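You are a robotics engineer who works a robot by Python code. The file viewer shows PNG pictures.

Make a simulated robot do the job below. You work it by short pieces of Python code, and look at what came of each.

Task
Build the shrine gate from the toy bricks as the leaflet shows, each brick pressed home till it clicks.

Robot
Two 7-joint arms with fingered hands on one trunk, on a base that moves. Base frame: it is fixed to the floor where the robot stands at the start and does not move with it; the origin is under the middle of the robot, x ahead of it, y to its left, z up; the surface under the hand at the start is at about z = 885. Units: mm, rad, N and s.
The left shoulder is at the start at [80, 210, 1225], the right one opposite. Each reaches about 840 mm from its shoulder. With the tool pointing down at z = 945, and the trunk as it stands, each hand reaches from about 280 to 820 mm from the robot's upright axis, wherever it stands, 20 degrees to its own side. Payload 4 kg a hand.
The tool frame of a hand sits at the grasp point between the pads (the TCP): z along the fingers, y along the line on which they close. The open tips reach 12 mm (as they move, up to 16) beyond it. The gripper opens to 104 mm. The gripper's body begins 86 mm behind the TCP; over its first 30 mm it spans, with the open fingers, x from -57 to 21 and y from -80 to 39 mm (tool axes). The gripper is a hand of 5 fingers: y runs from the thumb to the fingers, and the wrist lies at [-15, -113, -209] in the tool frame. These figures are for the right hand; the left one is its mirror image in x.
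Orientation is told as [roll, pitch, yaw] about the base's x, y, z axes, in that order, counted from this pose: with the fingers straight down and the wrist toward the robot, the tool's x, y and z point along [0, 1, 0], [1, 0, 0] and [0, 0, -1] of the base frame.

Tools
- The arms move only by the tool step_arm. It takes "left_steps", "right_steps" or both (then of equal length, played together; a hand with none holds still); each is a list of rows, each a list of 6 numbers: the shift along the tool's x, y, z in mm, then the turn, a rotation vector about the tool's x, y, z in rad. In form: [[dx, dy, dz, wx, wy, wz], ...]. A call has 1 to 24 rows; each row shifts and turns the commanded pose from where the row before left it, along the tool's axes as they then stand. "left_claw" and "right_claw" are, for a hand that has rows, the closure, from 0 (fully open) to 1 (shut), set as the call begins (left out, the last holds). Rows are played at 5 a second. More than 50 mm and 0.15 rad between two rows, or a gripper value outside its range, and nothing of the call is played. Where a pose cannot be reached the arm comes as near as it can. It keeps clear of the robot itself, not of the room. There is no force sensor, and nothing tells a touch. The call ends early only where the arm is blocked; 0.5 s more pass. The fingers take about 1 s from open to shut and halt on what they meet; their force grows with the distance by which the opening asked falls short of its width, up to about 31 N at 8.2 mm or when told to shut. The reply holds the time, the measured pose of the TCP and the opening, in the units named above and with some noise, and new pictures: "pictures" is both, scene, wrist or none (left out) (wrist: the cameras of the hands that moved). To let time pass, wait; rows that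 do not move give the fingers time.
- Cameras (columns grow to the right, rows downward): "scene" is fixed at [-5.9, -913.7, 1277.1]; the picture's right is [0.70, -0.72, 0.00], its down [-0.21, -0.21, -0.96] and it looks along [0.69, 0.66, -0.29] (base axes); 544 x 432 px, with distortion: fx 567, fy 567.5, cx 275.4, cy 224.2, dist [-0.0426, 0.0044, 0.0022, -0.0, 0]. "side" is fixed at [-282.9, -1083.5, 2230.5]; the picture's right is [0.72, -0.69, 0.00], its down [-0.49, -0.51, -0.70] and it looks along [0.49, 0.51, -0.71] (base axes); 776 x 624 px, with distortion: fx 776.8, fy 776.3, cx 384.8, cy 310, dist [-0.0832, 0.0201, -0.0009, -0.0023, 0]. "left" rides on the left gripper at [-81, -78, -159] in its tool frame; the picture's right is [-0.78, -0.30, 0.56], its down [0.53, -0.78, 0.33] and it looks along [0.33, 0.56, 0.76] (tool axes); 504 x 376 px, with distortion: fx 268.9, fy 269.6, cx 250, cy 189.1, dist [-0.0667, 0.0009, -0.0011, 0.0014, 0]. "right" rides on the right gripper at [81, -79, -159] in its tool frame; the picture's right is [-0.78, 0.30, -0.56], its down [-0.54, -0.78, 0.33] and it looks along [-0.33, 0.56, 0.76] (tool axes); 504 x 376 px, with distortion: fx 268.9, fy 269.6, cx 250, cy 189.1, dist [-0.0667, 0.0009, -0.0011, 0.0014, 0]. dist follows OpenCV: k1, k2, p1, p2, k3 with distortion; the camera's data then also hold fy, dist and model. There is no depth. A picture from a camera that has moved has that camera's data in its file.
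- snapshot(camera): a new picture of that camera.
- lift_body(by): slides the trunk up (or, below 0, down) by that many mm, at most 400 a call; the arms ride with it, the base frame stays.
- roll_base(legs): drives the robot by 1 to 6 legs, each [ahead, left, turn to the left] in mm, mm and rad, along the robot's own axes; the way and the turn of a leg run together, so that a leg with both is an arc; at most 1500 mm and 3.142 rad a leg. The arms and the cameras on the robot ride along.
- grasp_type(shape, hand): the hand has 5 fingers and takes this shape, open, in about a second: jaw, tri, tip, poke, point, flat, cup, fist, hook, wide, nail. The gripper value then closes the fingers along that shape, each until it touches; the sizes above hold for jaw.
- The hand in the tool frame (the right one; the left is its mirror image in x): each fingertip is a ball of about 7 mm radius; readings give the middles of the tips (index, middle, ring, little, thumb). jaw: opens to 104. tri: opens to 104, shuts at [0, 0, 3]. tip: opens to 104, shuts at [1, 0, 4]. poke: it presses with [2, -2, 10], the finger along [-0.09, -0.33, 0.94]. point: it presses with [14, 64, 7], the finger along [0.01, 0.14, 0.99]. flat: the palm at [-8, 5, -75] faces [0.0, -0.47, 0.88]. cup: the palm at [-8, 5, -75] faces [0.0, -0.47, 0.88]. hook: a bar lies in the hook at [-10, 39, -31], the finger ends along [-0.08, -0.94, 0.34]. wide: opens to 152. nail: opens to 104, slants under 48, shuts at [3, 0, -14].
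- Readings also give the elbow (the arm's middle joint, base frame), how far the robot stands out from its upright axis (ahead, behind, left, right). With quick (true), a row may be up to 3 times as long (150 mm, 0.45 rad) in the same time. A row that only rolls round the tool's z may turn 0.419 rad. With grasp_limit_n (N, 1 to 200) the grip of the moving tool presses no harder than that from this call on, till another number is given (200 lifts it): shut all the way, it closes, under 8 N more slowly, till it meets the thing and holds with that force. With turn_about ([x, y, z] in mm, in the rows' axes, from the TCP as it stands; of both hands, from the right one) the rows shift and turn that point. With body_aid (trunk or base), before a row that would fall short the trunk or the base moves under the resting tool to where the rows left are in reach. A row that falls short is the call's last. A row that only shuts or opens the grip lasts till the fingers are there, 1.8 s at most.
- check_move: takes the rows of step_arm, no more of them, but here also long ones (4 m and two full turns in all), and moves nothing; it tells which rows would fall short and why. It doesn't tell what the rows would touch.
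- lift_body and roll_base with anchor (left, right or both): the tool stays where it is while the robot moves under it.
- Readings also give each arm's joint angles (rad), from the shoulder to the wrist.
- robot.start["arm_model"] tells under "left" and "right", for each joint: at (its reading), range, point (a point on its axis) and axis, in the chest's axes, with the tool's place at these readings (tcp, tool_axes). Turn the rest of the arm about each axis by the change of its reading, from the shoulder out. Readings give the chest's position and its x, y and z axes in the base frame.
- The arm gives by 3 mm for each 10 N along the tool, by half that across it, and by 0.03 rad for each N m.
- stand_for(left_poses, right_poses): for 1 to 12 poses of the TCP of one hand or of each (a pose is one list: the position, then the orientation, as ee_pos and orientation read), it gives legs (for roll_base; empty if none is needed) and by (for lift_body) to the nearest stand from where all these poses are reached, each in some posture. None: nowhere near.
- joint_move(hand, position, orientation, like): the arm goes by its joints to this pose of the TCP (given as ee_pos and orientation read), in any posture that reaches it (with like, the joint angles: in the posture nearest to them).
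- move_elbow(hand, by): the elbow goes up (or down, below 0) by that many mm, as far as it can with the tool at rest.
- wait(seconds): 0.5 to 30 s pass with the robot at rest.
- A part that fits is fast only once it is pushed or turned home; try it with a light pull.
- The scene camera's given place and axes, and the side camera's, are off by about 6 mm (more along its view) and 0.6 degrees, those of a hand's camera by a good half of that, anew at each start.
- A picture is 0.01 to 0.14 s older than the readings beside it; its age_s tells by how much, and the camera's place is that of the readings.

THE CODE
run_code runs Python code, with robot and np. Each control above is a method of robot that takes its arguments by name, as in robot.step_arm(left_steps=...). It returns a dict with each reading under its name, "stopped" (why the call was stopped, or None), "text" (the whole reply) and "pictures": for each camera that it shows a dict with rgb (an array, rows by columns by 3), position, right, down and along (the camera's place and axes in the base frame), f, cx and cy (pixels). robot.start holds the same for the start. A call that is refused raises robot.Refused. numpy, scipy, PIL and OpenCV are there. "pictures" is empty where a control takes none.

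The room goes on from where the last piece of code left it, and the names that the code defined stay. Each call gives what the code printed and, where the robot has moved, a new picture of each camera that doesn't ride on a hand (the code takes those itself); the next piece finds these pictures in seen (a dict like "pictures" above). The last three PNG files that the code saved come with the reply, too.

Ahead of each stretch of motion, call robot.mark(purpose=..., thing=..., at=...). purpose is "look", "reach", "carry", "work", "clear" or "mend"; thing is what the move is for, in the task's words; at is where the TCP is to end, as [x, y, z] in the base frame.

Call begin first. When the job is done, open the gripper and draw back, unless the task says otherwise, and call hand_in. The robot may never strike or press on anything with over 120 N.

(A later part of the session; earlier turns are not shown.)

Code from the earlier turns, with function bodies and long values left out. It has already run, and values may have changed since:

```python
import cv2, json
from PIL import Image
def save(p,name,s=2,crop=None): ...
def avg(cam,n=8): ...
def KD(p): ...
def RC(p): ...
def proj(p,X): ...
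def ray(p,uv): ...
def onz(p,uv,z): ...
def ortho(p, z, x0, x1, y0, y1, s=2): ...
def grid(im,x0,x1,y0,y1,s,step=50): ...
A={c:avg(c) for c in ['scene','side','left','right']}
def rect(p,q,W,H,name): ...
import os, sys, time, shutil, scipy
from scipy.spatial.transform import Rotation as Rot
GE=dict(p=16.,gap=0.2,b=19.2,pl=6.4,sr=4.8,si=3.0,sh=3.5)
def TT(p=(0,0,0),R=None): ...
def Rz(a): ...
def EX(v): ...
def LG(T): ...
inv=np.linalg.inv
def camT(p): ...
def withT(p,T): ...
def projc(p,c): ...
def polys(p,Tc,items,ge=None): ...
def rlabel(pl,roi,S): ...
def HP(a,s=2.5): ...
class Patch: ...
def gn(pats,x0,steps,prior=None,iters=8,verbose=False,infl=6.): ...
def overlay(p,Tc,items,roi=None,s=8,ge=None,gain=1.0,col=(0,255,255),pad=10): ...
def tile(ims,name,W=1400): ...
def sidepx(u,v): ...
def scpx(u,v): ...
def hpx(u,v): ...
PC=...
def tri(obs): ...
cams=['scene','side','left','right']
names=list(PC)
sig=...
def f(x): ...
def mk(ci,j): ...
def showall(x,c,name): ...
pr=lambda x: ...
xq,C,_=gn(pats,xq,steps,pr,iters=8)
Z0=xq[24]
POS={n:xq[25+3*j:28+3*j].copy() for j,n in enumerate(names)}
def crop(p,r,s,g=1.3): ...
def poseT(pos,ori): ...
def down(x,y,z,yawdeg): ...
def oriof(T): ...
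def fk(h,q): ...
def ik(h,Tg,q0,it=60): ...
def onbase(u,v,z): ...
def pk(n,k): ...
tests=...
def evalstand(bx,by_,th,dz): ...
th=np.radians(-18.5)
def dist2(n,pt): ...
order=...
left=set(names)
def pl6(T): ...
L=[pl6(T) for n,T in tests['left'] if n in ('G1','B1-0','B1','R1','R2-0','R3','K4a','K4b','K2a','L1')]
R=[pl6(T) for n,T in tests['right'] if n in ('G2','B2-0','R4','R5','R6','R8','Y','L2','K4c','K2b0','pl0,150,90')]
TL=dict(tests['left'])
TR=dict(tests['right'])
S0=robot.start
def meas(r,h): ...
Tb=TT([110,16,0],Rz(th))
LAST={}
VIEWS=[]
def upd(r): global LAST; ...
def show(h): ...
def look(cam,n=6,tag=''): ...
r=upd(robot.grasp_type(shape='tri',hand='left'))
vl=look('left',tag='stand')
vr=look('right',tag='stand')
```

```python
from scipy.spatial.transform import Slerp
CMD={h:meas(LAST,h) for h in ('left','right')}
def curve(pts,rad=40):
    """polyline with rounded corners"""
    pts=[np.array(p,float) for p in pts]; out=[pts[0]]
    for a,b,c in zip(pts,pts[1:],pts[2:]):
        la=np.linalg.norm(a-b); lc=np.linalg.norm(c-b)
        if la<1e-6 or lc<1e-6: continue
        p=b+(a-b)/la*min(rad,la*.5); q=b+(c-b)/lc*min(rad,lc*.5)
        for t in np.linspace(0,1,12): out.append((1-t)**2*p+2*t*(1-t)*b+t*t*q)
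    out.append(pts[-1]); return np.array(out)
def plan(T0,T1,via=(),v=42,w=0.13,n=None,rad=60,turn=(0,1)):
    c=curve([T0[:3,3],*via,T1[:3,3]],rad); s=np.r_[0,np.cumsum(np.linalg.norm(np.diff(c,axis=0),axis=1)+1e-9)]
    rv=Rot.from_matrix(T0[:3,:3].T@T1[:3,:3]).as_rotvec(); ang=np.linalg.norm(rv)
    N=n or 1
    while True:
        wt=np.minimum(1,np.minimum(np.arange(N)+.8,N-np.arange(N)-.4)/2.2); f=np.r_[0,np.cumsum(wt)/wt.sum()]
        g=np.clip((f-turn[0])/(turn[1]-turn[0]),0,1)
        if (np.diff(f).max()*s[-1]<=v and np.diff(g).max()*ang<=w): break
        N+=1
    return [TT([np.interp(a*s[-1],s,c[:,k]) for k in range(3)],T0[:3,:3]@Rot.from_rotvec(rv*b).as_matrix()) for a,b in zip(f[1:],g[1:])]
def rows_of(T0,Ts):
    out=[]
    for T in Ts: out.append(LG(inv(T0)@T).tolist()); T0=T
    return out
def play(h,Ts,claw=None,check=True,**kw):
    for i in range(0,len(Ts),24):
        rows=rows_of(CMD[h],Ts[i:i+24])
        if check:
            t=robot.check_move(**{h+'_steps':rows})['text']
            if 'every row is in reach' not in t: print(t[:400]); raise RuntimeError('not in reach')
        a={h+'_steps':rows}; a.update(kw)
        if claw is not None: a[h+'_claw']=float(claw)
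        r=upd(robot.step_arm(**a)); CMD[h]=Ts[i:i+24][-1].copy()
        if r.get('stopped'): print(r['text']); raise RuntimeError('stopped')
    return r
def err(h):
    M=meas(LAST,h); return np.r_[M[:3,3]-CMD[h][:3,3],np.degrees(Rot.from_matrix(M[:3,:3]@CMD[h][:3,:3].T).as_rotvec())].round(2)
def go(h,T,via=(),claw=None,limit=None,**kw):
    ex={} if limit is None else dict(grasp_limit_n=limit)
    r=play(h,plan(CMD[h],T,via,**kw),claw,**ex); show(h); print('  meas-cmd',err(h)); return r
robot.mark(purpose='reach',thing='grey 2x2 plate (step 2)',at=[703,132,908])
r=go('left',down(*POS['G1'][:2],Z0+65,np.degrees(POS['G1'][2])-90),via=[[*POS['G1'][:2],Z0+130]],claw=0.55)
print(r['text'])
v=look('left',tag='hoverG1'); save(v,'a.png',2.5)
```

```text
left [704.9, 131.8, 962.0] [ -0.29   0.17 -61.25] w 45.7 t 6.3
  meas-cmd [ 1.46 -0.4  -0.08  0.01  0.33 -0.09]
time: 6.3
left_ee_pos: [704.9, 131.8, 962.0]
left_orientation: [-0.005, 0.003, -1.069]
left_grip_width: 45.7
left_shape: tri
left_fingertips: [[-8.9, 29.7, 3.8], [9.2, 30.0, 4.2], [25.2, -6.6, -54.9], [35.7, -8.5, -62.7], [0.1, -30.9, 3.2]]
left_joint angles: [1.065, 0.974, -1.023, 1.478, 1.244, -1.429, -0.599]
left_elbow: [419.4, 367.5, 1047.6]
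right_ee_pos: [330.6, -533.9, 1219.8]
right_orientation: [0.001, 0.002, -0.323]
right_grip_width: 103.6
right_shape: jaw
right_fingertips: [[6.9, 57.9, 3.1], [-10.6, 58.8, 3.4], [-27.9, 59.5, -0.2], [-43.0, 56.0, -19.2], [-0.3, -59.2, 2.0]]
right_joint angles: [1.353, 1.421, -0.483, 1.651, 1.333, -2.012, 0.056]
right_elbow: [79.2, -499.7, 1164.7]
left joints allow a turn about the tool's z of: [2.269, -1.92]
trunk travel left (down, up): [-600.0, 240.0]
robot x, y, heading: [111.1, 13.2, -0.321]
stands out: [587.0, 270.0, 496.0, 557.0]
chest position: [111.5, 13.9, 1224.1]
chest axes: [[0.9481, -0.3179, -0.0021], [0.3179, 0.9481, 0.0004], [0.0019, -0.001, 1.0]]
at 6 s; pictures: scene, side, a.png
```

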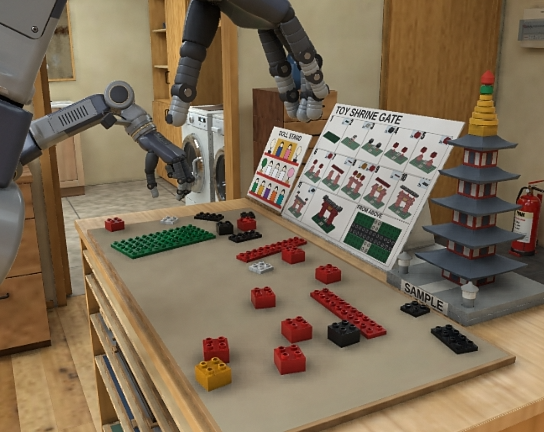

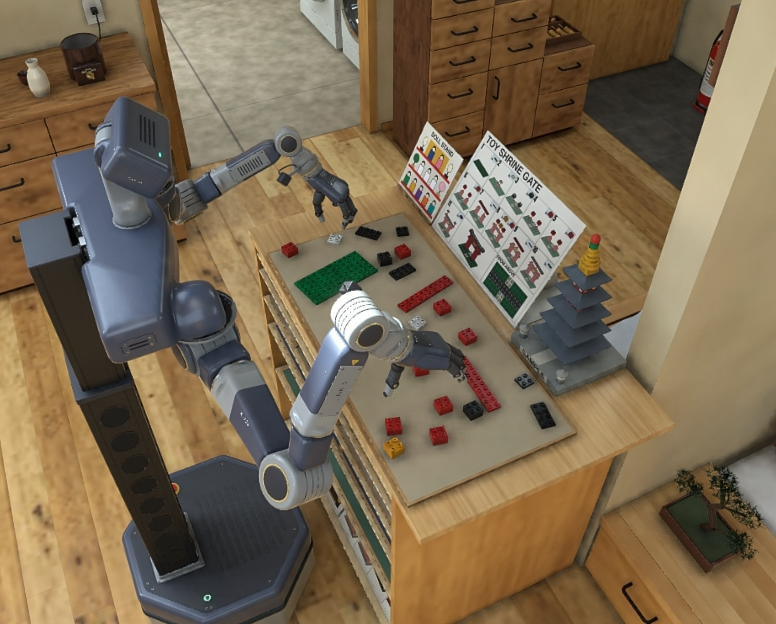

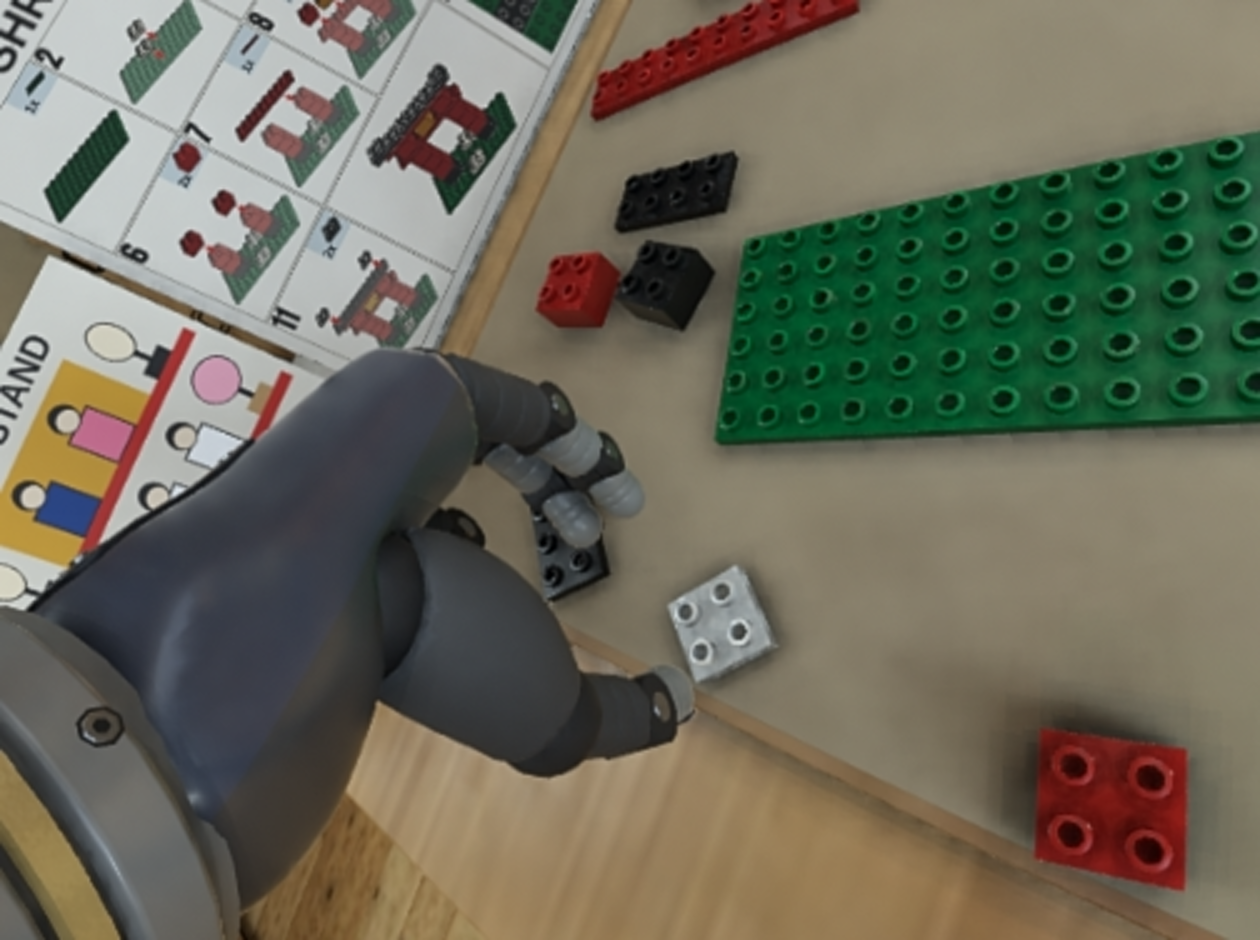

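```python
src2=r'''
NOM={}
for h in ('left','right'):
    NOM[h]=inv(meas(S0,h))@camT(A[h])
def handmask(p,tips=None):
    h=p['cam']; m=np.zeros(p['rgb'].shape[:2],np.uint8)
    if h not in ('left','right'): return m
    poly=np.array([(0,598),(40,580),(240,432),(345,352),(400,340),(450,345),(485,420),(490,545),(540,580),(588,665),(590,750),(550,785),(470,770),(385,715),(330,810),(250,915),(245,945),(0,945)],float)/2.5
    if h=='right': poly=np.c_[504-poly[:,0],poly[:,1]+5]; poly[-2:,1]=380; poly[:2,1]+=15
    cv2.fillPoly(m,[np.round(poly).astype(np.int32)],1)
    tips=np.array(p['read'][h+'_fingertips'] if tips is None else tips); Ti=inv(NOM[h]@XH[h])
    def cap(a,b,ra,rb):
        for t in np.linspace(0,1,14):
            X=(1-t)*np.array(a,float)+t*np.array(b,float); c=Ti[:3,:3]@X+Ti[:3,3]; uv=projc(p,c)
            cv2.circle(m,tuple(np.round(uv*8).astype(int)),int(8*(p['f']*((1-t)*ra+t*rb)/c[2]+1.0)),1,-1,8,3)
    for k in (0,1):
        t=tips[k]; y=t[1]; d=np.array([t[0],y+(60-y)*.22,t[2]-16]); e=np.array([t[0],y+(55-y)*.42,-38]); f=np.array([t[0],33,-78])
        cap(t,d,7.3,9); cap(d,e,9,10.5); cap(e,f,10.5,12)
    t=tips[4]; y=t[1]; d=np.array([t[0],y-(60+y)*.27+2,t[2]-20]); e=np.array([t[0],y-(50+y)*.55,-52])
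    cap(t,d,8.2,10.5); cap(d,e,10.5,12)
    return m
def item(n,T): return (PC[n][0],PC[n][1],PC[n][2],T)
def flat(n): return TT([POS[n][0],POS[n][1],Z0],Rz(POS[n][2]))
def camW(p): return camT(p)@XH[p['cam']]@EX(p.get('dv',np.zeros(6)))
def search(p,Tc,items,only,mask,R=8):
    """image shift of the model by template matching"""
    P=Patch(p,Tc,items,only,mask,pad=R+5,S=3)
    if not P.ok: return None
    lab=rlabel(polys(p,Tc,items),P.roi,3); h,w=P.I.shape[:2]
    cov=[cv2.resize(c.astype(np.float32),(w,h),interpolation=cv2.INTER_AREA) for k in only for c in [(lab==1+k*8),(lab>1+k*8)&(lab<=5+k*8),lab==6+k*8,lab==7+k*8,lab==8+k*8]]
    B=np.stack([HP(cv2.GaussianBlur(c,(0,0),.8)) for c in cov],-1).reshape(-1,len(cov))
    Q=np.linalg.svd(B,full_matrices=False); Q=Q[0][:,Q[1]>1e-2*Q[1][0]].reshape(h,w,-1).astype(np.float32)
    I=P.I*P.m0[...,None]; I=cv2.copyMakeBorder(I,R,R,R,R,cv2.BORDER_CONSTANT,value=0); sc=0
    for k in range(Q.shape[2]):
        for c in range(3): sc=sc+cv2.matchTemplate(np.ascontiguousarray(I[...,c]),np.ascontiguousarray(Q[...,k]),cv2.TM_CCORR)**2
    iy,ix=np.unravel_index(sc.argmax(),sc.shape); return np.array([ix-R,iy-R],float)
def shifted(p,Tc,T,d):
    """move T in its own xy plane so that it shifts by d px"""
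    f=lambda v: projc(p,(inv(Tc)@T@[v[0],v[1],5,1])[:3]); u0=f([0,0]); J=np.array([f([1,0])-u0,f([0,1])-u0]).T
    return T@TT([*np.linalg.solve(J,d),0])
ST6=np.array([.3,.3,.3,.015,.015,.012])
def measure(p,group,T,ctx=(),R=6,mask=None,pri=(3,3,2,.03,.03,.1),Tc=None,iters=7):
    """group: items in the frame T. Returns pose in the camera, information, quality"""
    Tc=camW(p) if Tc is None else Tc; mask=handmask(p) if mask is None else mask
    mk=lambda T:[(a,b,c,T@L) for a,b,c,L in group]+list(ctx); only=range(len(group))
    if R:
        d=search(p,Tc,mk(T),only,mask,R)
        if d is None: return None
        T=shifted(p,Tc,T,d)
    P=Patch(p,Tc,mk(T),only,mask)
    if not P.ok: return None
    L=max(g[0] for g in group); st=ST6*np.array([1,1,1,1,2/L,2/L])*max(1,np.linalg.norm(T[:3,3]-Tc[:3,3])/230)
    fn=lambda x:(Tc,mk(T@EX(x)),None)
    x,C,H=gn([(P,fn,None)],np.zeros(6),st,lambda x:x/np.array(pri),iters=iters)
    # undo the prior: keep the data's own gradient
    g=x/np.array(pri)**2
    return dict(M=inv(Tc)@T@EX(x),H=H,g=-g,rms=P.rms,npx=int(P.m.sum()),W=T@EX(x),sd=np.sqrt(np.diag(C)),items=mk(T@EX(x)),Tc=Tc,view=p)
def sqrtm_(m,floor=np.array([.12,.12,.25,.01,.01,.003])):
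    H=m['H']+np.diag(1e-4/ST6**2); x0=-np.linalg.solve(H,m['g']); Cv=inv(H)+np.diag(floor**2)
    return np.linalg.cholesky(inv(Cv)).T,x0
def visible(p,n,T,mask=None):
    nx,ny=PC[n][:2]; g=np.array([[a*nx*8,b*ny*8,z,1] for a in np.linspace(-1,1,5) for b in np.linspace(-1,1,5) for z in (0,GE[PC[n][2]]+3)])
    c=(g@(inv(camW(p))@T).T)[:,:3]; uv=projc(p,c); H,W=p['rgb'].shape[:2]; mask=handmask(p) if mask is None else mask
    ok=(c[:,2]>30)&(uv[:,0]>2)&(uv[:,0]<W-3)&(uv[:,1]>2)&(uv[:,1]<H-3)&(np.hypot(c[:,0],c[:,1])<1.5*c[:,2])
    u=np.clip(np.round(uv).astype(int),0,[W-1,H-1]); return (ok&(mask[u[:,1],u[:,0]]==0)).mean()
def survey(p,ns=None,R=5,minvis=.75,maxd=800):
    mask=handmask(p); out=[]
    for n in (ns or ONMAT):
        T=flat(n); d=np.linalg.norm(T[:3,3]-p['position'])
        if visible(p,n,T,mask)<(minvis if n!='BASE' else .45) or d>maxd: continue
        ctx=[item(m,flat(m)) for m in ONMAT if m!=n and m!='BASE' and dist2(n,POS[m][:2])<50+PC[m][0]*6 and dist2(m,POS[n][:2])<50+PC[n][0]*6]
        m=measure(p,[item(n,np.eye(4))],T,ctx,R=R,mask=mask)
        if m is None or m['rms']>0.8: continue
        m['n']=n; MEAS.append(m); out.append(m)
    return out
def BA(verbose=True):
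    global Z0,XH
    vs=sorted({m['view']['i'] for m in MEAS}); vs=[i for i in vs if VIEWS[i]['cam'] in('left','right')]; vi={i:k for k,i in enumerate(vs)}
    ns=sorted({m['n'] for m in MEAS}); ni={n:k for k,n in enumerate(ns)}; cs=['left','right','scene','side']
    o1=25; o2=o1+3*len(ns); N=o2+6*len(vs)
    x=np.r_[np.concatenate([LG(XH[c]) for c in cs]),Z0,np.concatenate([POS[n] for n in ns]),np.concatenate([VIEWS[i].get('dv',np.zeros(6)) for i in vs])]
    sv=np.array([.45,.45,.45,.0012,.0012,.0012])
    pw=np.r_[1/np.concatenate([sig[c] for c in cs]),0,np.zeros(3*len(ns)),np.tile(1/sv,len(vs))]
    for m in MEAS:
        if 'L' not in m: m['L'],m['x0']=sqrtm_(m); m['Mi']=inv(m['M']); m['C0']=camT(m['view'])
    for it in range(4):
        H=np.diag(pw**2+1e-6); g=pw**2*x; es=[]
        for m in MEAS:
            ci=cs.index(m['view']['cam']); j=o1+3*ni[m['n']]; idx=list(range(6*ci,6*ci+6))+[24,j,j+1,j+2]
            if ci<2: k=o2+6*vi[m['view']['i']]; idx+=list(range(k,k+6))
            def f(y):
                Tc=m['C0']@EX(y[:6])
                if ci<2: Tc=Tc@EX(y[10:])
                return m['L']@(LG(m['Mi']@inv(Tc)@TT([y[7],y[8],y[6]],Rz(y[9])))-m['x0'])
            y=x[idx]; r=f(y); J=np.array([(f(y+np.eye(len(y))[a]*1e-5)-r)/1e-5 for a in range(len(y))]).T
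            w=1/(1+r@r/25) if it else 1/np.sqrt(1+r@r/25); H[np.ix_(idx,idx)]+=w*J.T@J; g[idx]+=w*J.T@r; es.append(np.linalg.norm(r)); m['e']=es[-1]
        x-=np.linalg.solve(H,g)
    sd=np.sqrt(np.diag(inv(H))); Z0=x[24]
    for k,c in enumerate(cs): XH[c]=EX(x[6*k:6*k+6])
    for n in ns: POS[n]=x[o1+3*ni[n]:o1+3*ni[n]+3].copy()
    for i in vs: VIEWS[i]['dv']=x[o2+6*vi[i]:o2+6*vi[i]+6].copy()
    if verbose:
        print('Z0 %.2f +- %.2f'%(Z0,sd[24]),'median e %.1f'%np.median(es),'n',len(es))
        for k,c in enumerate(cs[:2]): print(c,x[6*k:6*k+3].round(2),(x[6*k+3:6*k+6]*1e3).round(1),'sd',sd[6*k:6*k+3].round(2),(sd[6*k+3:6*k+6]*1e3).round(1))
def pos(n): print(n,POS[n][:2].round(2),np.degrees(POS[n][2]).round(2))
def ov(m,s=6,gain=1.3,both=False):
    o,im=overlay(m['view'],m['Tc'],m['items'],s=s,gain=gain); return np.hstack([o,im]) if both else o
'''
exec(src2)
XH={c:EX(xq[6*i:6*i+6]) for i,c in enumerate(cams)}
ONMAT=list(names); MEAS=[]
for c in ('scene','side'):
    p=A[c]; p['cam']=c; p['tag']='start'; VIEWS.append(p); p['i']=len(VIEWS)-1
t=time.time()
for p in VIEWS:
    ns=None if p['cam'] in('left','right') else [n for n in names if p['cam'] in PC[n][4]]
    o=survey(p,ns,R=5 if p['tag']!='start' else 0,maxd=3000); print(p['cam'],p['tag'],[(m['n'],round(float(m['rms']),2)) for m in o])
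print(time.time()-t); BA()
for n in ('BASE','G1','G2'): pos(n)
print([(p['tag'],p['dv'].round(4)) for p in VIEWS if 'dv' in p])
o,_=overlay(v,camW(v),[item(n,flat(n)) for n in ONMAT],roi=[150,0,504,376],s=4)
mm=cv2.resize(handmask(v)[:,150:],None,fx=4,fy=4,interpolation=cv2.INTER_NEAREST); o[mm>0,0]=160
Image.fromarray(o).save('a.png')
```

```text
left start [('BASE', 0.56), ('G1', 0.5), ('G2', 0.36), ('R2', 0.35), ('R3', 0.46), ('R4', 0.45), ('B1', 0.27), ('L1', 0.47), ('K4b', 0.33), ('K2a', 0.26)]
right start [('G2', 0.4), ('R3', 0.33), ('R4', 0.48), ('R5', 0.54), ('R6', 0.46), ('R7', 0.49), ('R8', 0.55), ('Y', 0.49), ('B2', 0.37), ('L1', 0.43), ('L2', 0.43), ('K4b', 0.34), ('K4c', 0.26), ('K2b', 0.32)]
left stand [('G1', 0.65), ('G2', 0.35), ('R2', 0.42), ('R3', 0.51), ('R4', 0.5), ('R5', 0.47), ('L1', 0.69), ('K4b', 0.42), ('K2b', 0.32)]
right stand [('R3', 0.4), ('R4', 0.41), ('R5', 0.55), ('R6', 0.48), ('R7', 0.51), ('R8', 0.51), ('Y', 0.43), ('B2', 0.38), ('L2', 0.48), ('K4c', 0.27), ('K2b', 0.32)]
left hoverG1 [('BASE', 0.38), ('G1', 0.32), ('R1', 0.43), ('R2', 0.34), ('B1', 0.27), ('L1', 0.35), ('K4b', 0.25)]
scene start [('BASE', 0.4), ('G1', 0.56), ('G2', 0.45), ('R1', 0.39), ('R2', 0.63), ('R3', 0.43), ('R4', 0.37), ('R5', 0.34), ('R6', 0.32), ('R7', 0.42), ('R8', 0.4), ('Y', 0.44), ('B1', 0.38), ('B2', 0.39), ('L1', 0.36), ('L2', 0.41), ('K4a', 0.33), ('K4b', 0.32)]
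side start [('G1', 0.51), ('R1', 0.39), ('R2', 0.35), ('R4', 0.4), ('R5', 0.43), ('R6', 0.4), ('R7', 0.39), ('R8', 0.41), ('Y', 0.56), ('B1', 0.32), ('B2', 0.36), ('L2', 0.45), ('K4a', 0.25), ('K4b', 0.27), ('K4c', 0.31), ('K2a', 0.22), ('K2b', 0.3)]
59.09000372886658
Z0 895.55 +- 2.54 median e 2.0 n 86
left [ 2.69 -1.39 -3.23] [-4.8  0.9  7.4] sd [1.58 1.15 2.03] [1.4 1.4 1.7]
right [ 3.58 -4.43  0.7 ] [ 3.4  2.3 -0.4] sd [1.72 1.26 2.11] [1.8 1.6 1.7]
BASE [611.1   19.59] -4.91
G1 [704.29 131.1 ] 28.06
G2 [ 643.76 -231.98] -1.46
[('start', array([-0.288 ,  0.1212, -0.1329, -0.0005, -0.    , -0.002 ])), ('start', array([ 5.310e-02, -1.322e-01, -5.790e-02,  1.000e-04, -1.000e-04,
        4.000e-04])), ('stand', array([ 0.0984, -0.4331, -0.1009,  0.0008, -0.0006,  0.0015])), ('stand', array([ 0.0061,  0.0591,  0.064 ,  0.    ,  0.0001, -0.0004])), ('hoverG1', array([ 0.234 ,  0.2887,  0.2075, -0.0004,  0.0007,  0.0008]))]
at 6 s; pictures: a.png
```

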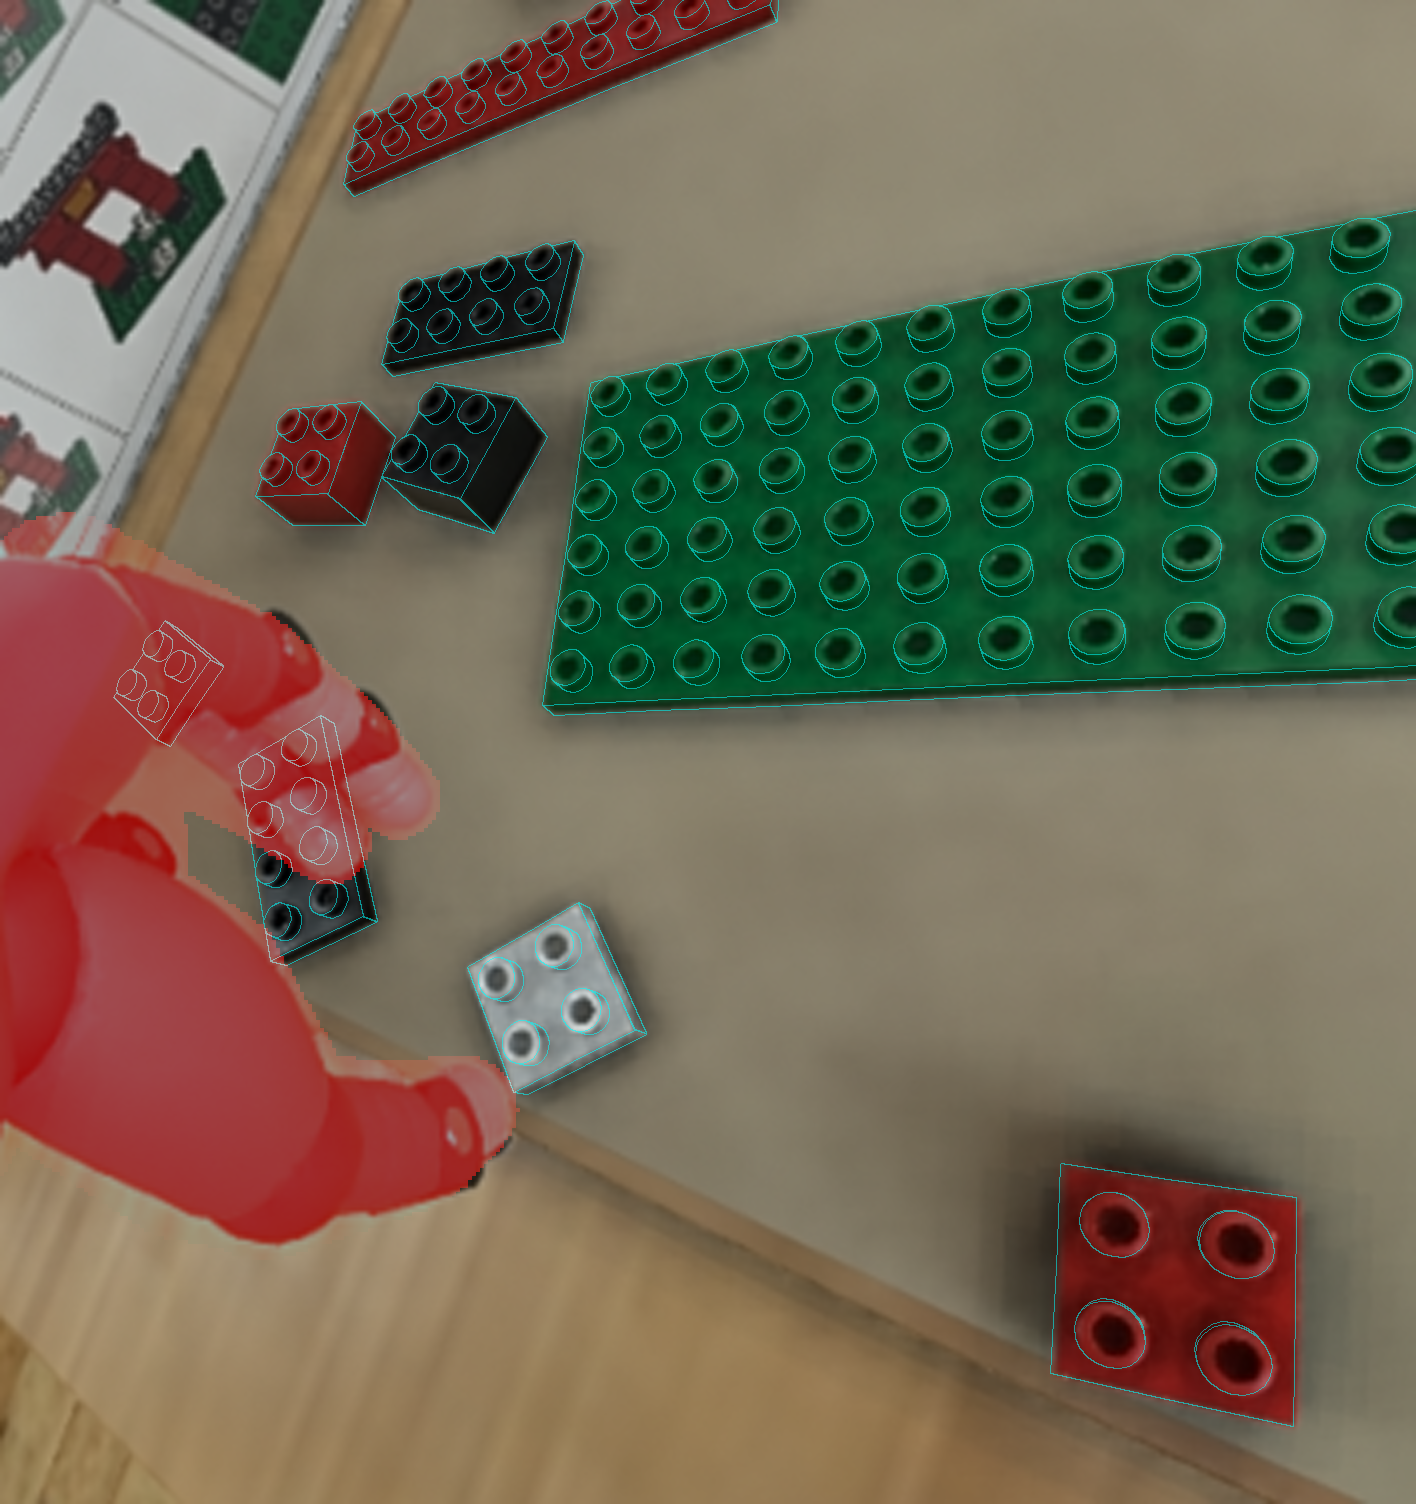

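```python
def ballpts(p,Tn,c0,r,n=72):
    c=(inv(Tn)@[*c0,1])[:3]; d=np.linalg.norm(c); a=c/d; u=np.cross(a,[0,1,0]);u/=np.linalg.norm(u); w=np.cross(a,u)
    an=np.linspace(0,2*np.pi,n,endpoint=False); s=r/d
    return projc(p,a*np.sqrt(1-s*s)+s*(np.outer(np.cos(an),u)+np.outer(np.sin(an),w)))
def balls(p,ks=(0,1,4),s=14,R=16):
    h=p['cam']; ims=[]
    for k in ks:
        uv=ballpts(p,NOM[h]@XH[h],p['read'][h+'_fingertips'][k],7 if k<4 else 7.8); c=uv.mean(0).round().astype(int)
        r=(c[0]-R,c[1]-R,c[0]+R,c[1]+R); im=crop(p,r,s,1.2)
        for q in uv: cv2.circle(im,tuple(((q-r[:2]+.5)*s-.5).round().astype(int)),1,(255,255,0),-1)
        ims.append(im)
    return ims
tile(balls(v)+balls(vl)+balls(vr),'a.png')
```

```text
at 6 s; pictures: a.png
```

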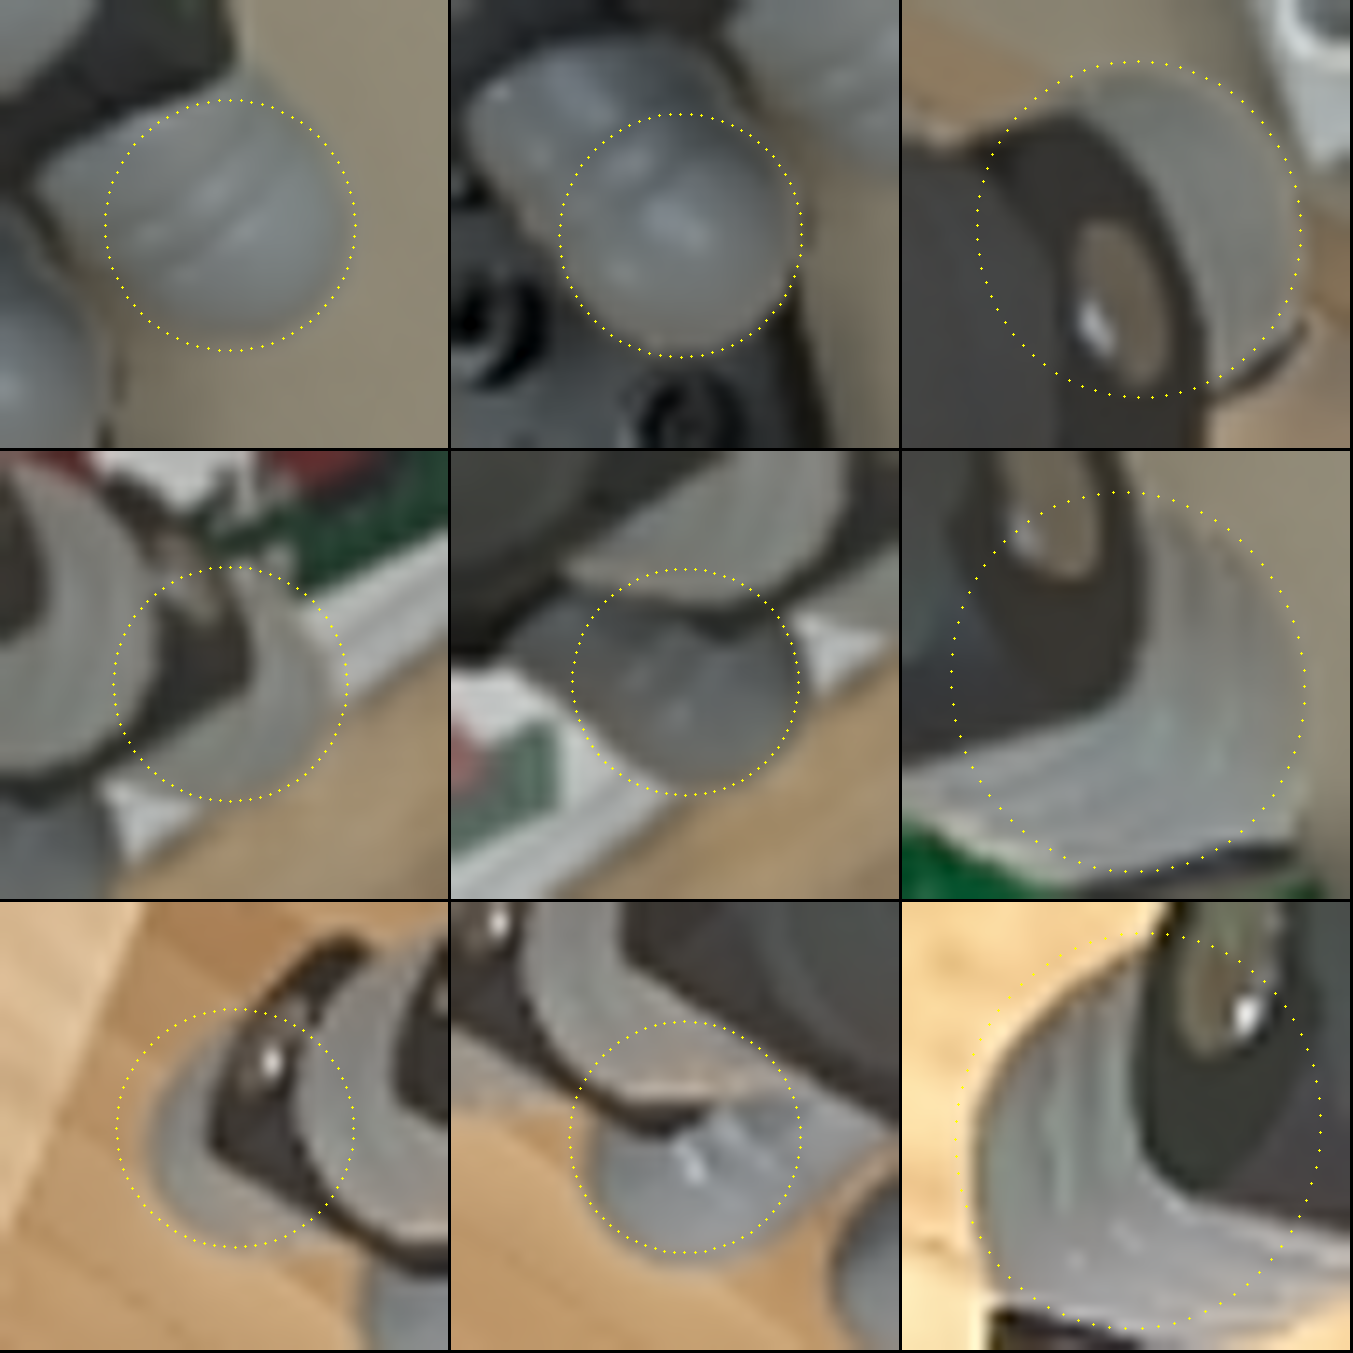

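```python
BALL=[]
def addball(p,k,off):
    h=p['cam']; c=np.array(p['read'][h+'_fingertips'][k]); BALL.append((h,c,projc(p,(inv(NOM[h]@XH[h])@[*c,1])[:3])+off))
for k,o in [(0,(-.3,-.5)),(1,(.1,.1)),(4,(.1,.1))]: addball(v,k,o)
for k,o in [(0,(-.3,-.2)),(1,(.4,.1)),(4,(-.3,-.2))]: addball(vl,k,o)
for k,o in [(0,(1.5,.8)),(1,(1.0,.9)),(4,(.6,.9))]: addball(vr,k,o)
ZOBS=[]
src2=src2.replace("        x-=np.linalg.solve(H,g)\n","""        for h,c,uv in BALL:
            ci=cs.index(h); idx=list(range(6*ci,6*ci+6)); f=lambda y:(projc(A[h],(inv(NOM[h]@EX(y))@[*c,1])[:3])-uv)/0.7
            y=x[idx]; r=f(y); J=np.array([(f(y+np.eye(6)[a]*1e-5)-r)/1e-5 for a in range(6)]).T; H[np.ix_(idx,idx)]+=J.T@J; g[idx]+=J.T@r
        for z,s_ in ZOBS: H[24,24]+=1/s_**2; g[24]+=(x[24]-z)/s_**2
        x-=np.linalg.solve(H,g)\n""")
exec(src2); BA(); pos('G1')
def goto_meas(h,T,**kw):
    """aim so that the measured pose becomes T, taking out the present offset"""
    M=meas(LAST,h); Tn=TT(T[:3,3]-(M[:3,3]-CMD[h][:3,3]),T[:3,:3]@M[:3,:3].T@CMD[h][:3,:3]); return go(h,Tn,**kw)
Tg=down(*POS['G1'][:2],Z0+10.3,np.degrees(POS['G1'][2])-90)
r=goto_meas('left',Tg,v=22); print(Tg[:3,3],r['left_fingertips'])
v=look('left',tag='atG1'); Image.fromarray(crop(v,(190,150,350,320),7)).save('a.png')
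```

```text
Z0 895.20 +- 0.56 median e 2.0 n 86
left [ 2.79 -1.21 -2.88] [-4.8  0.6  7.2] sd [0.33 0.36 0.6 ] [1.3 1.3 1.2]
right [ 2.94 -4.92  0.96] [ 3.4  2.3 -0.8] sd [0.41 0.5  0.64] [1.7 1.4 1.2]
G1 [704.44 131.38] 28.08
left [702.1, 132.8, 906.3] [ 2.300e-01 -6.000e-02 -6.165e+01] w 45.4 t 7.6
  meas-cmd [-0.89  1.02  0.72  0.07  0.1   0.19]
[704.44358705 131.37597455 905.50253177] [[-8.9, 29.7, 3.8], [9.2, 30.0, 4.2], [25.2, -6.6, -54.9], [36.8, -8.4, -61.6], [0.1, -30.9, 3.2]]
at 8 s; pictures: scene, side, a.png
```

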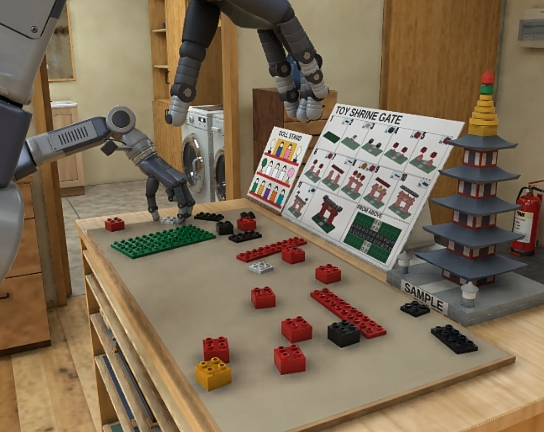

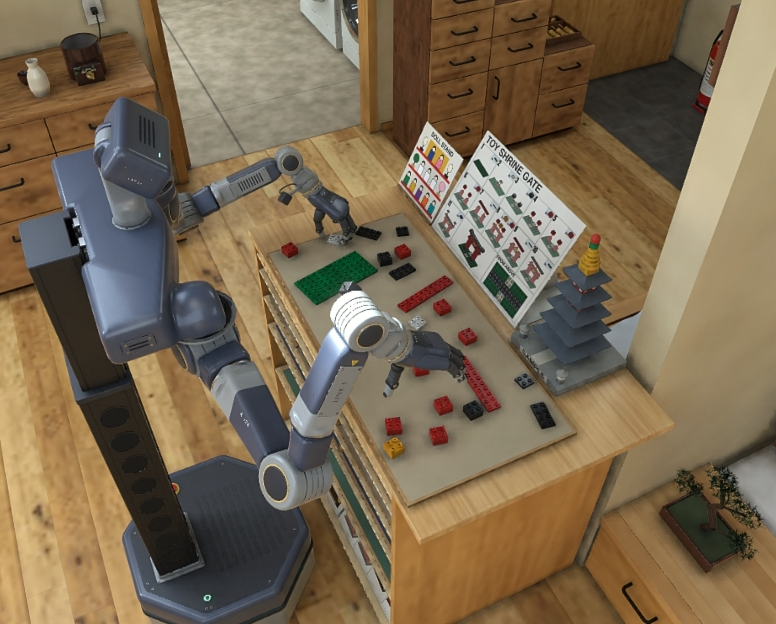

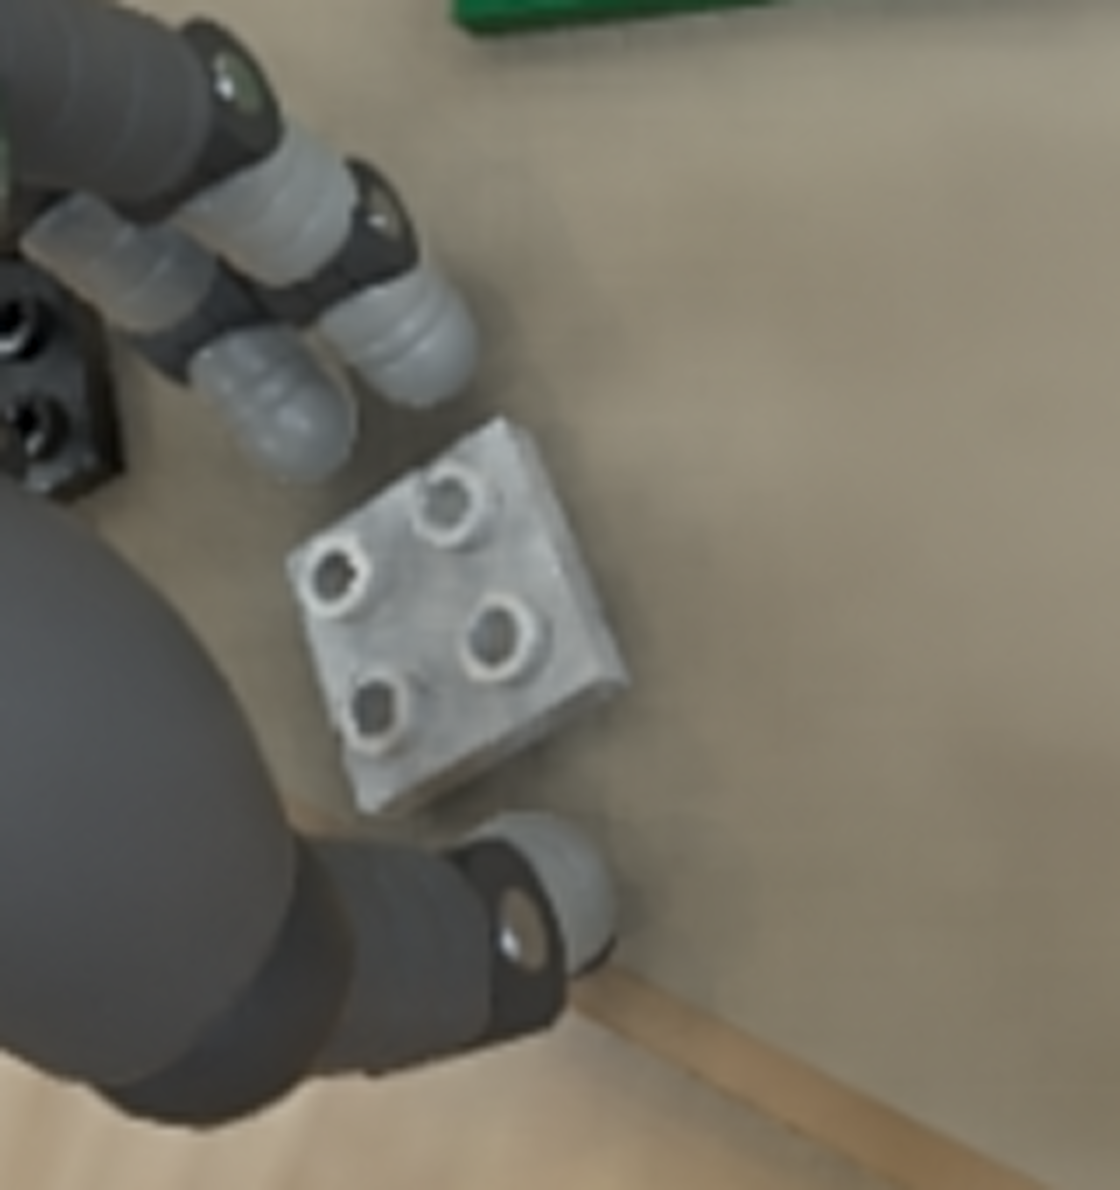

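```python
o=survey(v,['G1','BASE','R1','B1','R2','K4b'],R=3); BA(); print([(m['n'],round(m['e'],1)) for m in o], v['dv'].round(4))
def toolW(p): return camW(p)@inv(NOM[p['cam']]@XH[p['cam']])
def fmt(T):
    return np.r_[T[:3,3],np.degrees(Rot.from_matrix(T[:3,:3]).as_euler('xyz'))].round(2)
G=inv(toolW(v))@flat('G1'); print('in tool',fmt(G))
def grip(h,claw,limit=None,n=1):
    kw={} if limit is None else dict(grasp_limit_n=limit)
    r=play(h,[CMD[h]]*n,claw,check=False,**kw); show(h); print('  tips',r[h+'_fingertips'][:2],r[h+'_fingertips'][4],'err',err(h)); return r
r=grip('left',1.0,14)
v=look('left',tag='gripG1')
m=measure(v,[item('G1',np.eye(4))],flat('G1'),R=5); print(fmt(m['W']),m['sd'].round(3),m['rms']); print('in tool',fmt(inv(toolW(v))@m['W']))
Image.fromarray(ov(m,10,both=True)).save('a.png')
```

```text
Z0 895.01 +- 0.54 median e 2.1 n 92
left [ 3.09 -1.16 -3.25] [-3.9 -0.6  8.2] sd [0.31 0.34 0.59] [1.1 1.1 1.2]
right [ 2.94 -5.03  1.08] [2.6 2.4 0.1] sd [0.41 0.5  0.63] [1.7 1.4 1.2]
[('G1', np.float64(2.3)), ('BASE', np.float64(1.6)), ('R1', np.float64(2.4)), ('B1', np.float64(9.5)), ('R2', np.float64(3.5)), ('K4b', np.float64(7.9))] [ 1.5590e-01 -1.8100e-01 -1.1817e+00 -0.0000e+00 -4.0000e-04 -7.0000e-04]
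in tool [ 2.0000e+00  1.8300e+00  1.3440e+01 -1.7992e+02 -1.7000e-01  4.1000e-01]
left [702.2, 132.7, 906.6] [ 2.300e-01 -6.000e-02 -6.165e+01] w 29.2 t 8.3
  tips [[-9.1, 22.7, 3.6], [9.5, 21.7, 4.0]] [-0.5, -23.5, 3.2] err [-0.79  0.92  1.02  0.07  0.1   0.19]
[ 7.0665e+02  1.3153e+02  8.9295e+02  2.6000e-01 -1.4600e+00  2.7760e+01] [0.219 0.227 0.355 0.007 0.006 0.004] 0.36145235091784533
in tool [   2.73    1.76   14.84 -179.7     1.32    0.75]
at 8 s; pictures: scene, side, a.png
```

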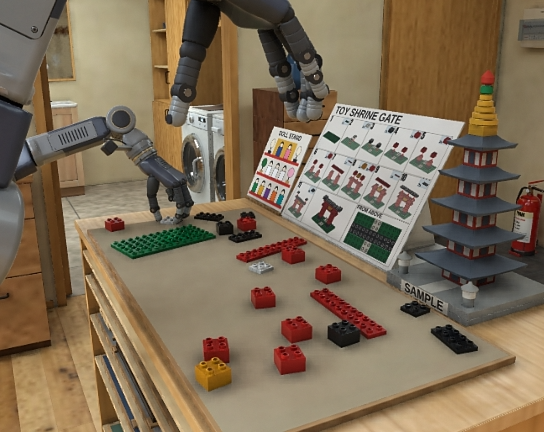

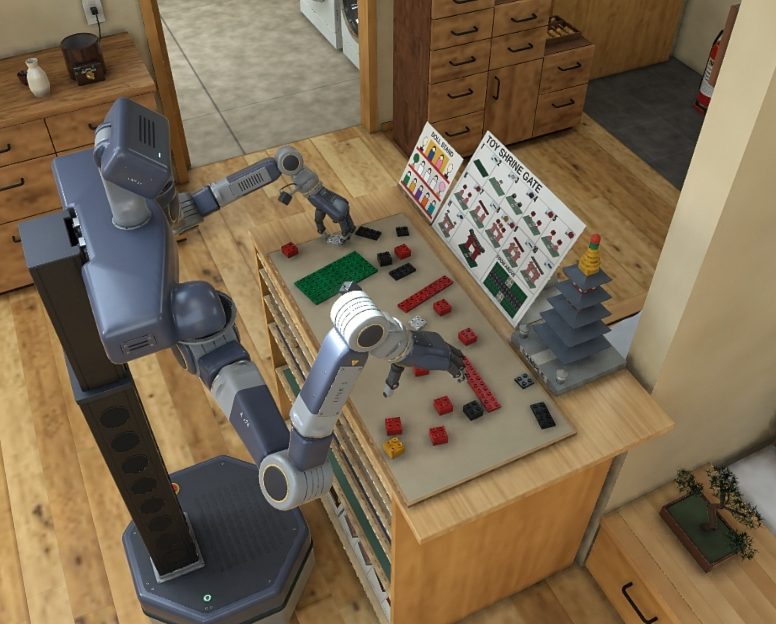

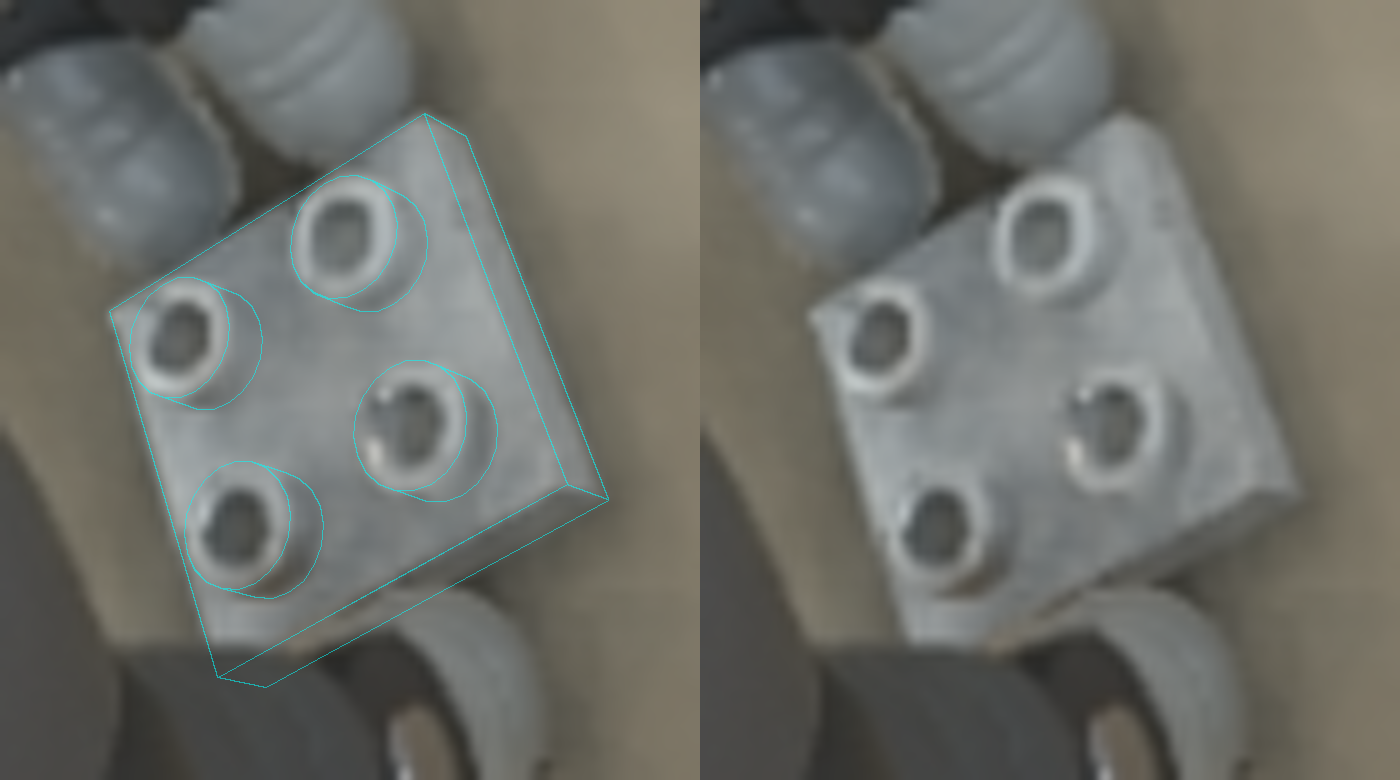

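```python
np.set_printoptions(suppress=True,linewidth=170)
for p in VIEWS:
    if p['cam'] in('left','right'):
        print(p['cam'],p['tag'],(LG(inv(NOM[p['cam']])@inv(meas(p['read'],p['cam']))@camT(p))*[1,1,1,1e3,1e3,1e3]).round(2), toolW(p)[:3,3].round(1), p['read'][p['cam']+'_ee_pos'],p['age_s'])
print(NOM['left'].round(3))
# free fit of the dimensions, per piece, in the close pictures
def dimfit(m,keys=('gap','h','sh','sr','si')):
    p=m['view']; n=m['n']; kind=PC[n][2]; Tc=m['Tc']; T=m['W']; ctx=m['items'][1:]
    def fn(x):
        ge=dict(GE)
        for k,a in zip(keys,x[6:]): ge[kind if k=='h' else k]=a
        return Tc,[item(n,T@EX(x[:6]))]+ctx,ge
    x0=np.r_[np.zeros(6),[GE[kind if k=='h' else k] for k in keys]]
    P=Patch(p,Tc,fn(x0)[1],[0],handmask(p)); L=PC[n][0]
    x,C,H=gn([(P,fn,None)],x0,np.r_[ST6*[1,1,1,1,2/L,2/L],[.3]*len(keys)],lambda x:np.r_[x[3:5]/.01],iters=10)
    print(p['tag'],n,x[6:].round(2),'sd',np.sqrt(np.diag(C))[6:].round(2),'z',(T@EX(x[:6]))[2,3].round(2),'rms',round(P.rms,2))
for m in MEAS:
    if m['view']['tag'] in('hoverG1','atG1') and m['n'] in('BASE','G1','R1','B1','K4b'): dimfit(m)
```

```text
left start [ 0.  0.  0.  0.  0. -0.] [ 516.7  -15.  1163.9] [516.6, -15.2, 1164.1] 0.112
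right start [ 0. -0. -0.  0. -0. -0.] [ 384.4 -451.3 1220. ] [384.3, -451.1, 1219.9] 0.11
left stand [-0.72 -0.64  0.65 -2.29  1.05 -4.03] [ 594.8 -162.3 1163.3] [593.6, -161.9, 1163.6] 0.102
right stand [ 0.68 -1.2  -0.43  1.02 -2.05  0.52] [ 330.6 -534.2 1220.1] [329.7, -534.3, 1219.2] 0.1
left hoverG1 [-0.11 -1.53 -2.1  -0.79 -1.36 -6.48] [704.2 131.6 963.5] [704.9, 131.8, 962.0] 0.113
left atG1 [-1.68 -1.49  0.15 -1.18 -0.12 -2.65] [702.6 132.  908.4] [702.1, 132.8, 906.3] 0.098
left gripG1 [-1.69 -1.4   0.12 -1.39  0.34 -2.9 ] [703.4 131.8 907.8] [702.2, 132.7, 906.6] 0.1
[[  -0.774    0.538    0.333  -80.425]
 [  -0.299   -0.775    0.557  -80.019]
 [   0.558    0.332    0.761 -157.881]
 [   0.       0.       0.       1.   ]]
hoverG1 BASE [0.5  5.45 4.43 4.53 3.01] sd [0.07 0.13 0.05 0.01 0.01] z 898.16 rms 0.36
hoverG1 G1 [0.49 4.93 4.29 4.45 3.1 ] sd [0.12 0.51 0.17 0.06 0.04] z 898.75 rms 0.29
hoverG1 R1 [ 0.66 19.98  4.4   4.63  2.9 ] sd [0.13 1.53 0.67 0.04 0.03] z 896.05 rms 0.42
hoverG1 B1 [ 0.26 18.95  4.5   4.6   2.76] sd [0.13 0.23 0.2  0.12 0.12] z 894.02 rms 0.27
hoverG1 K4b [0.15 5.86 4.53 4.55 2.72] sd [0.21 0.19 0.14 0.1  0.11] z 894.72 rms 0.24
atG1 G1 [0.36 5.47 4.23 4.52 3.04] sd [0.1  0.22 0.11 0.06 0.04] z 895.0 rms 0.32
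atG1 BASE [0.64 5.84 4.28 4.54 2.96] sd [0.07 0.1  0.03 0.01 0.01] z 895.02 rms 0.34
atG1 R1 [ 0.64 19.82  3.99  4.65  2.92] sd [0.09 0.83 0.31 0.02 0.02] z 894.6 rms 0.45
atG1 B1 [ 0.09 18.94  4.52  4.62  2.73] sd [0.12 0.15 0.13 0.1  0.09] z 891.31 rms 0.26
atG1 K4b [0.74 5.89 4.29 4.52 2.84] sd [0.13 0.14 0.09 0.08 0.09] z 894.38 rms 0.23
at 8 s; pictures: none, as the robot has not moved
```

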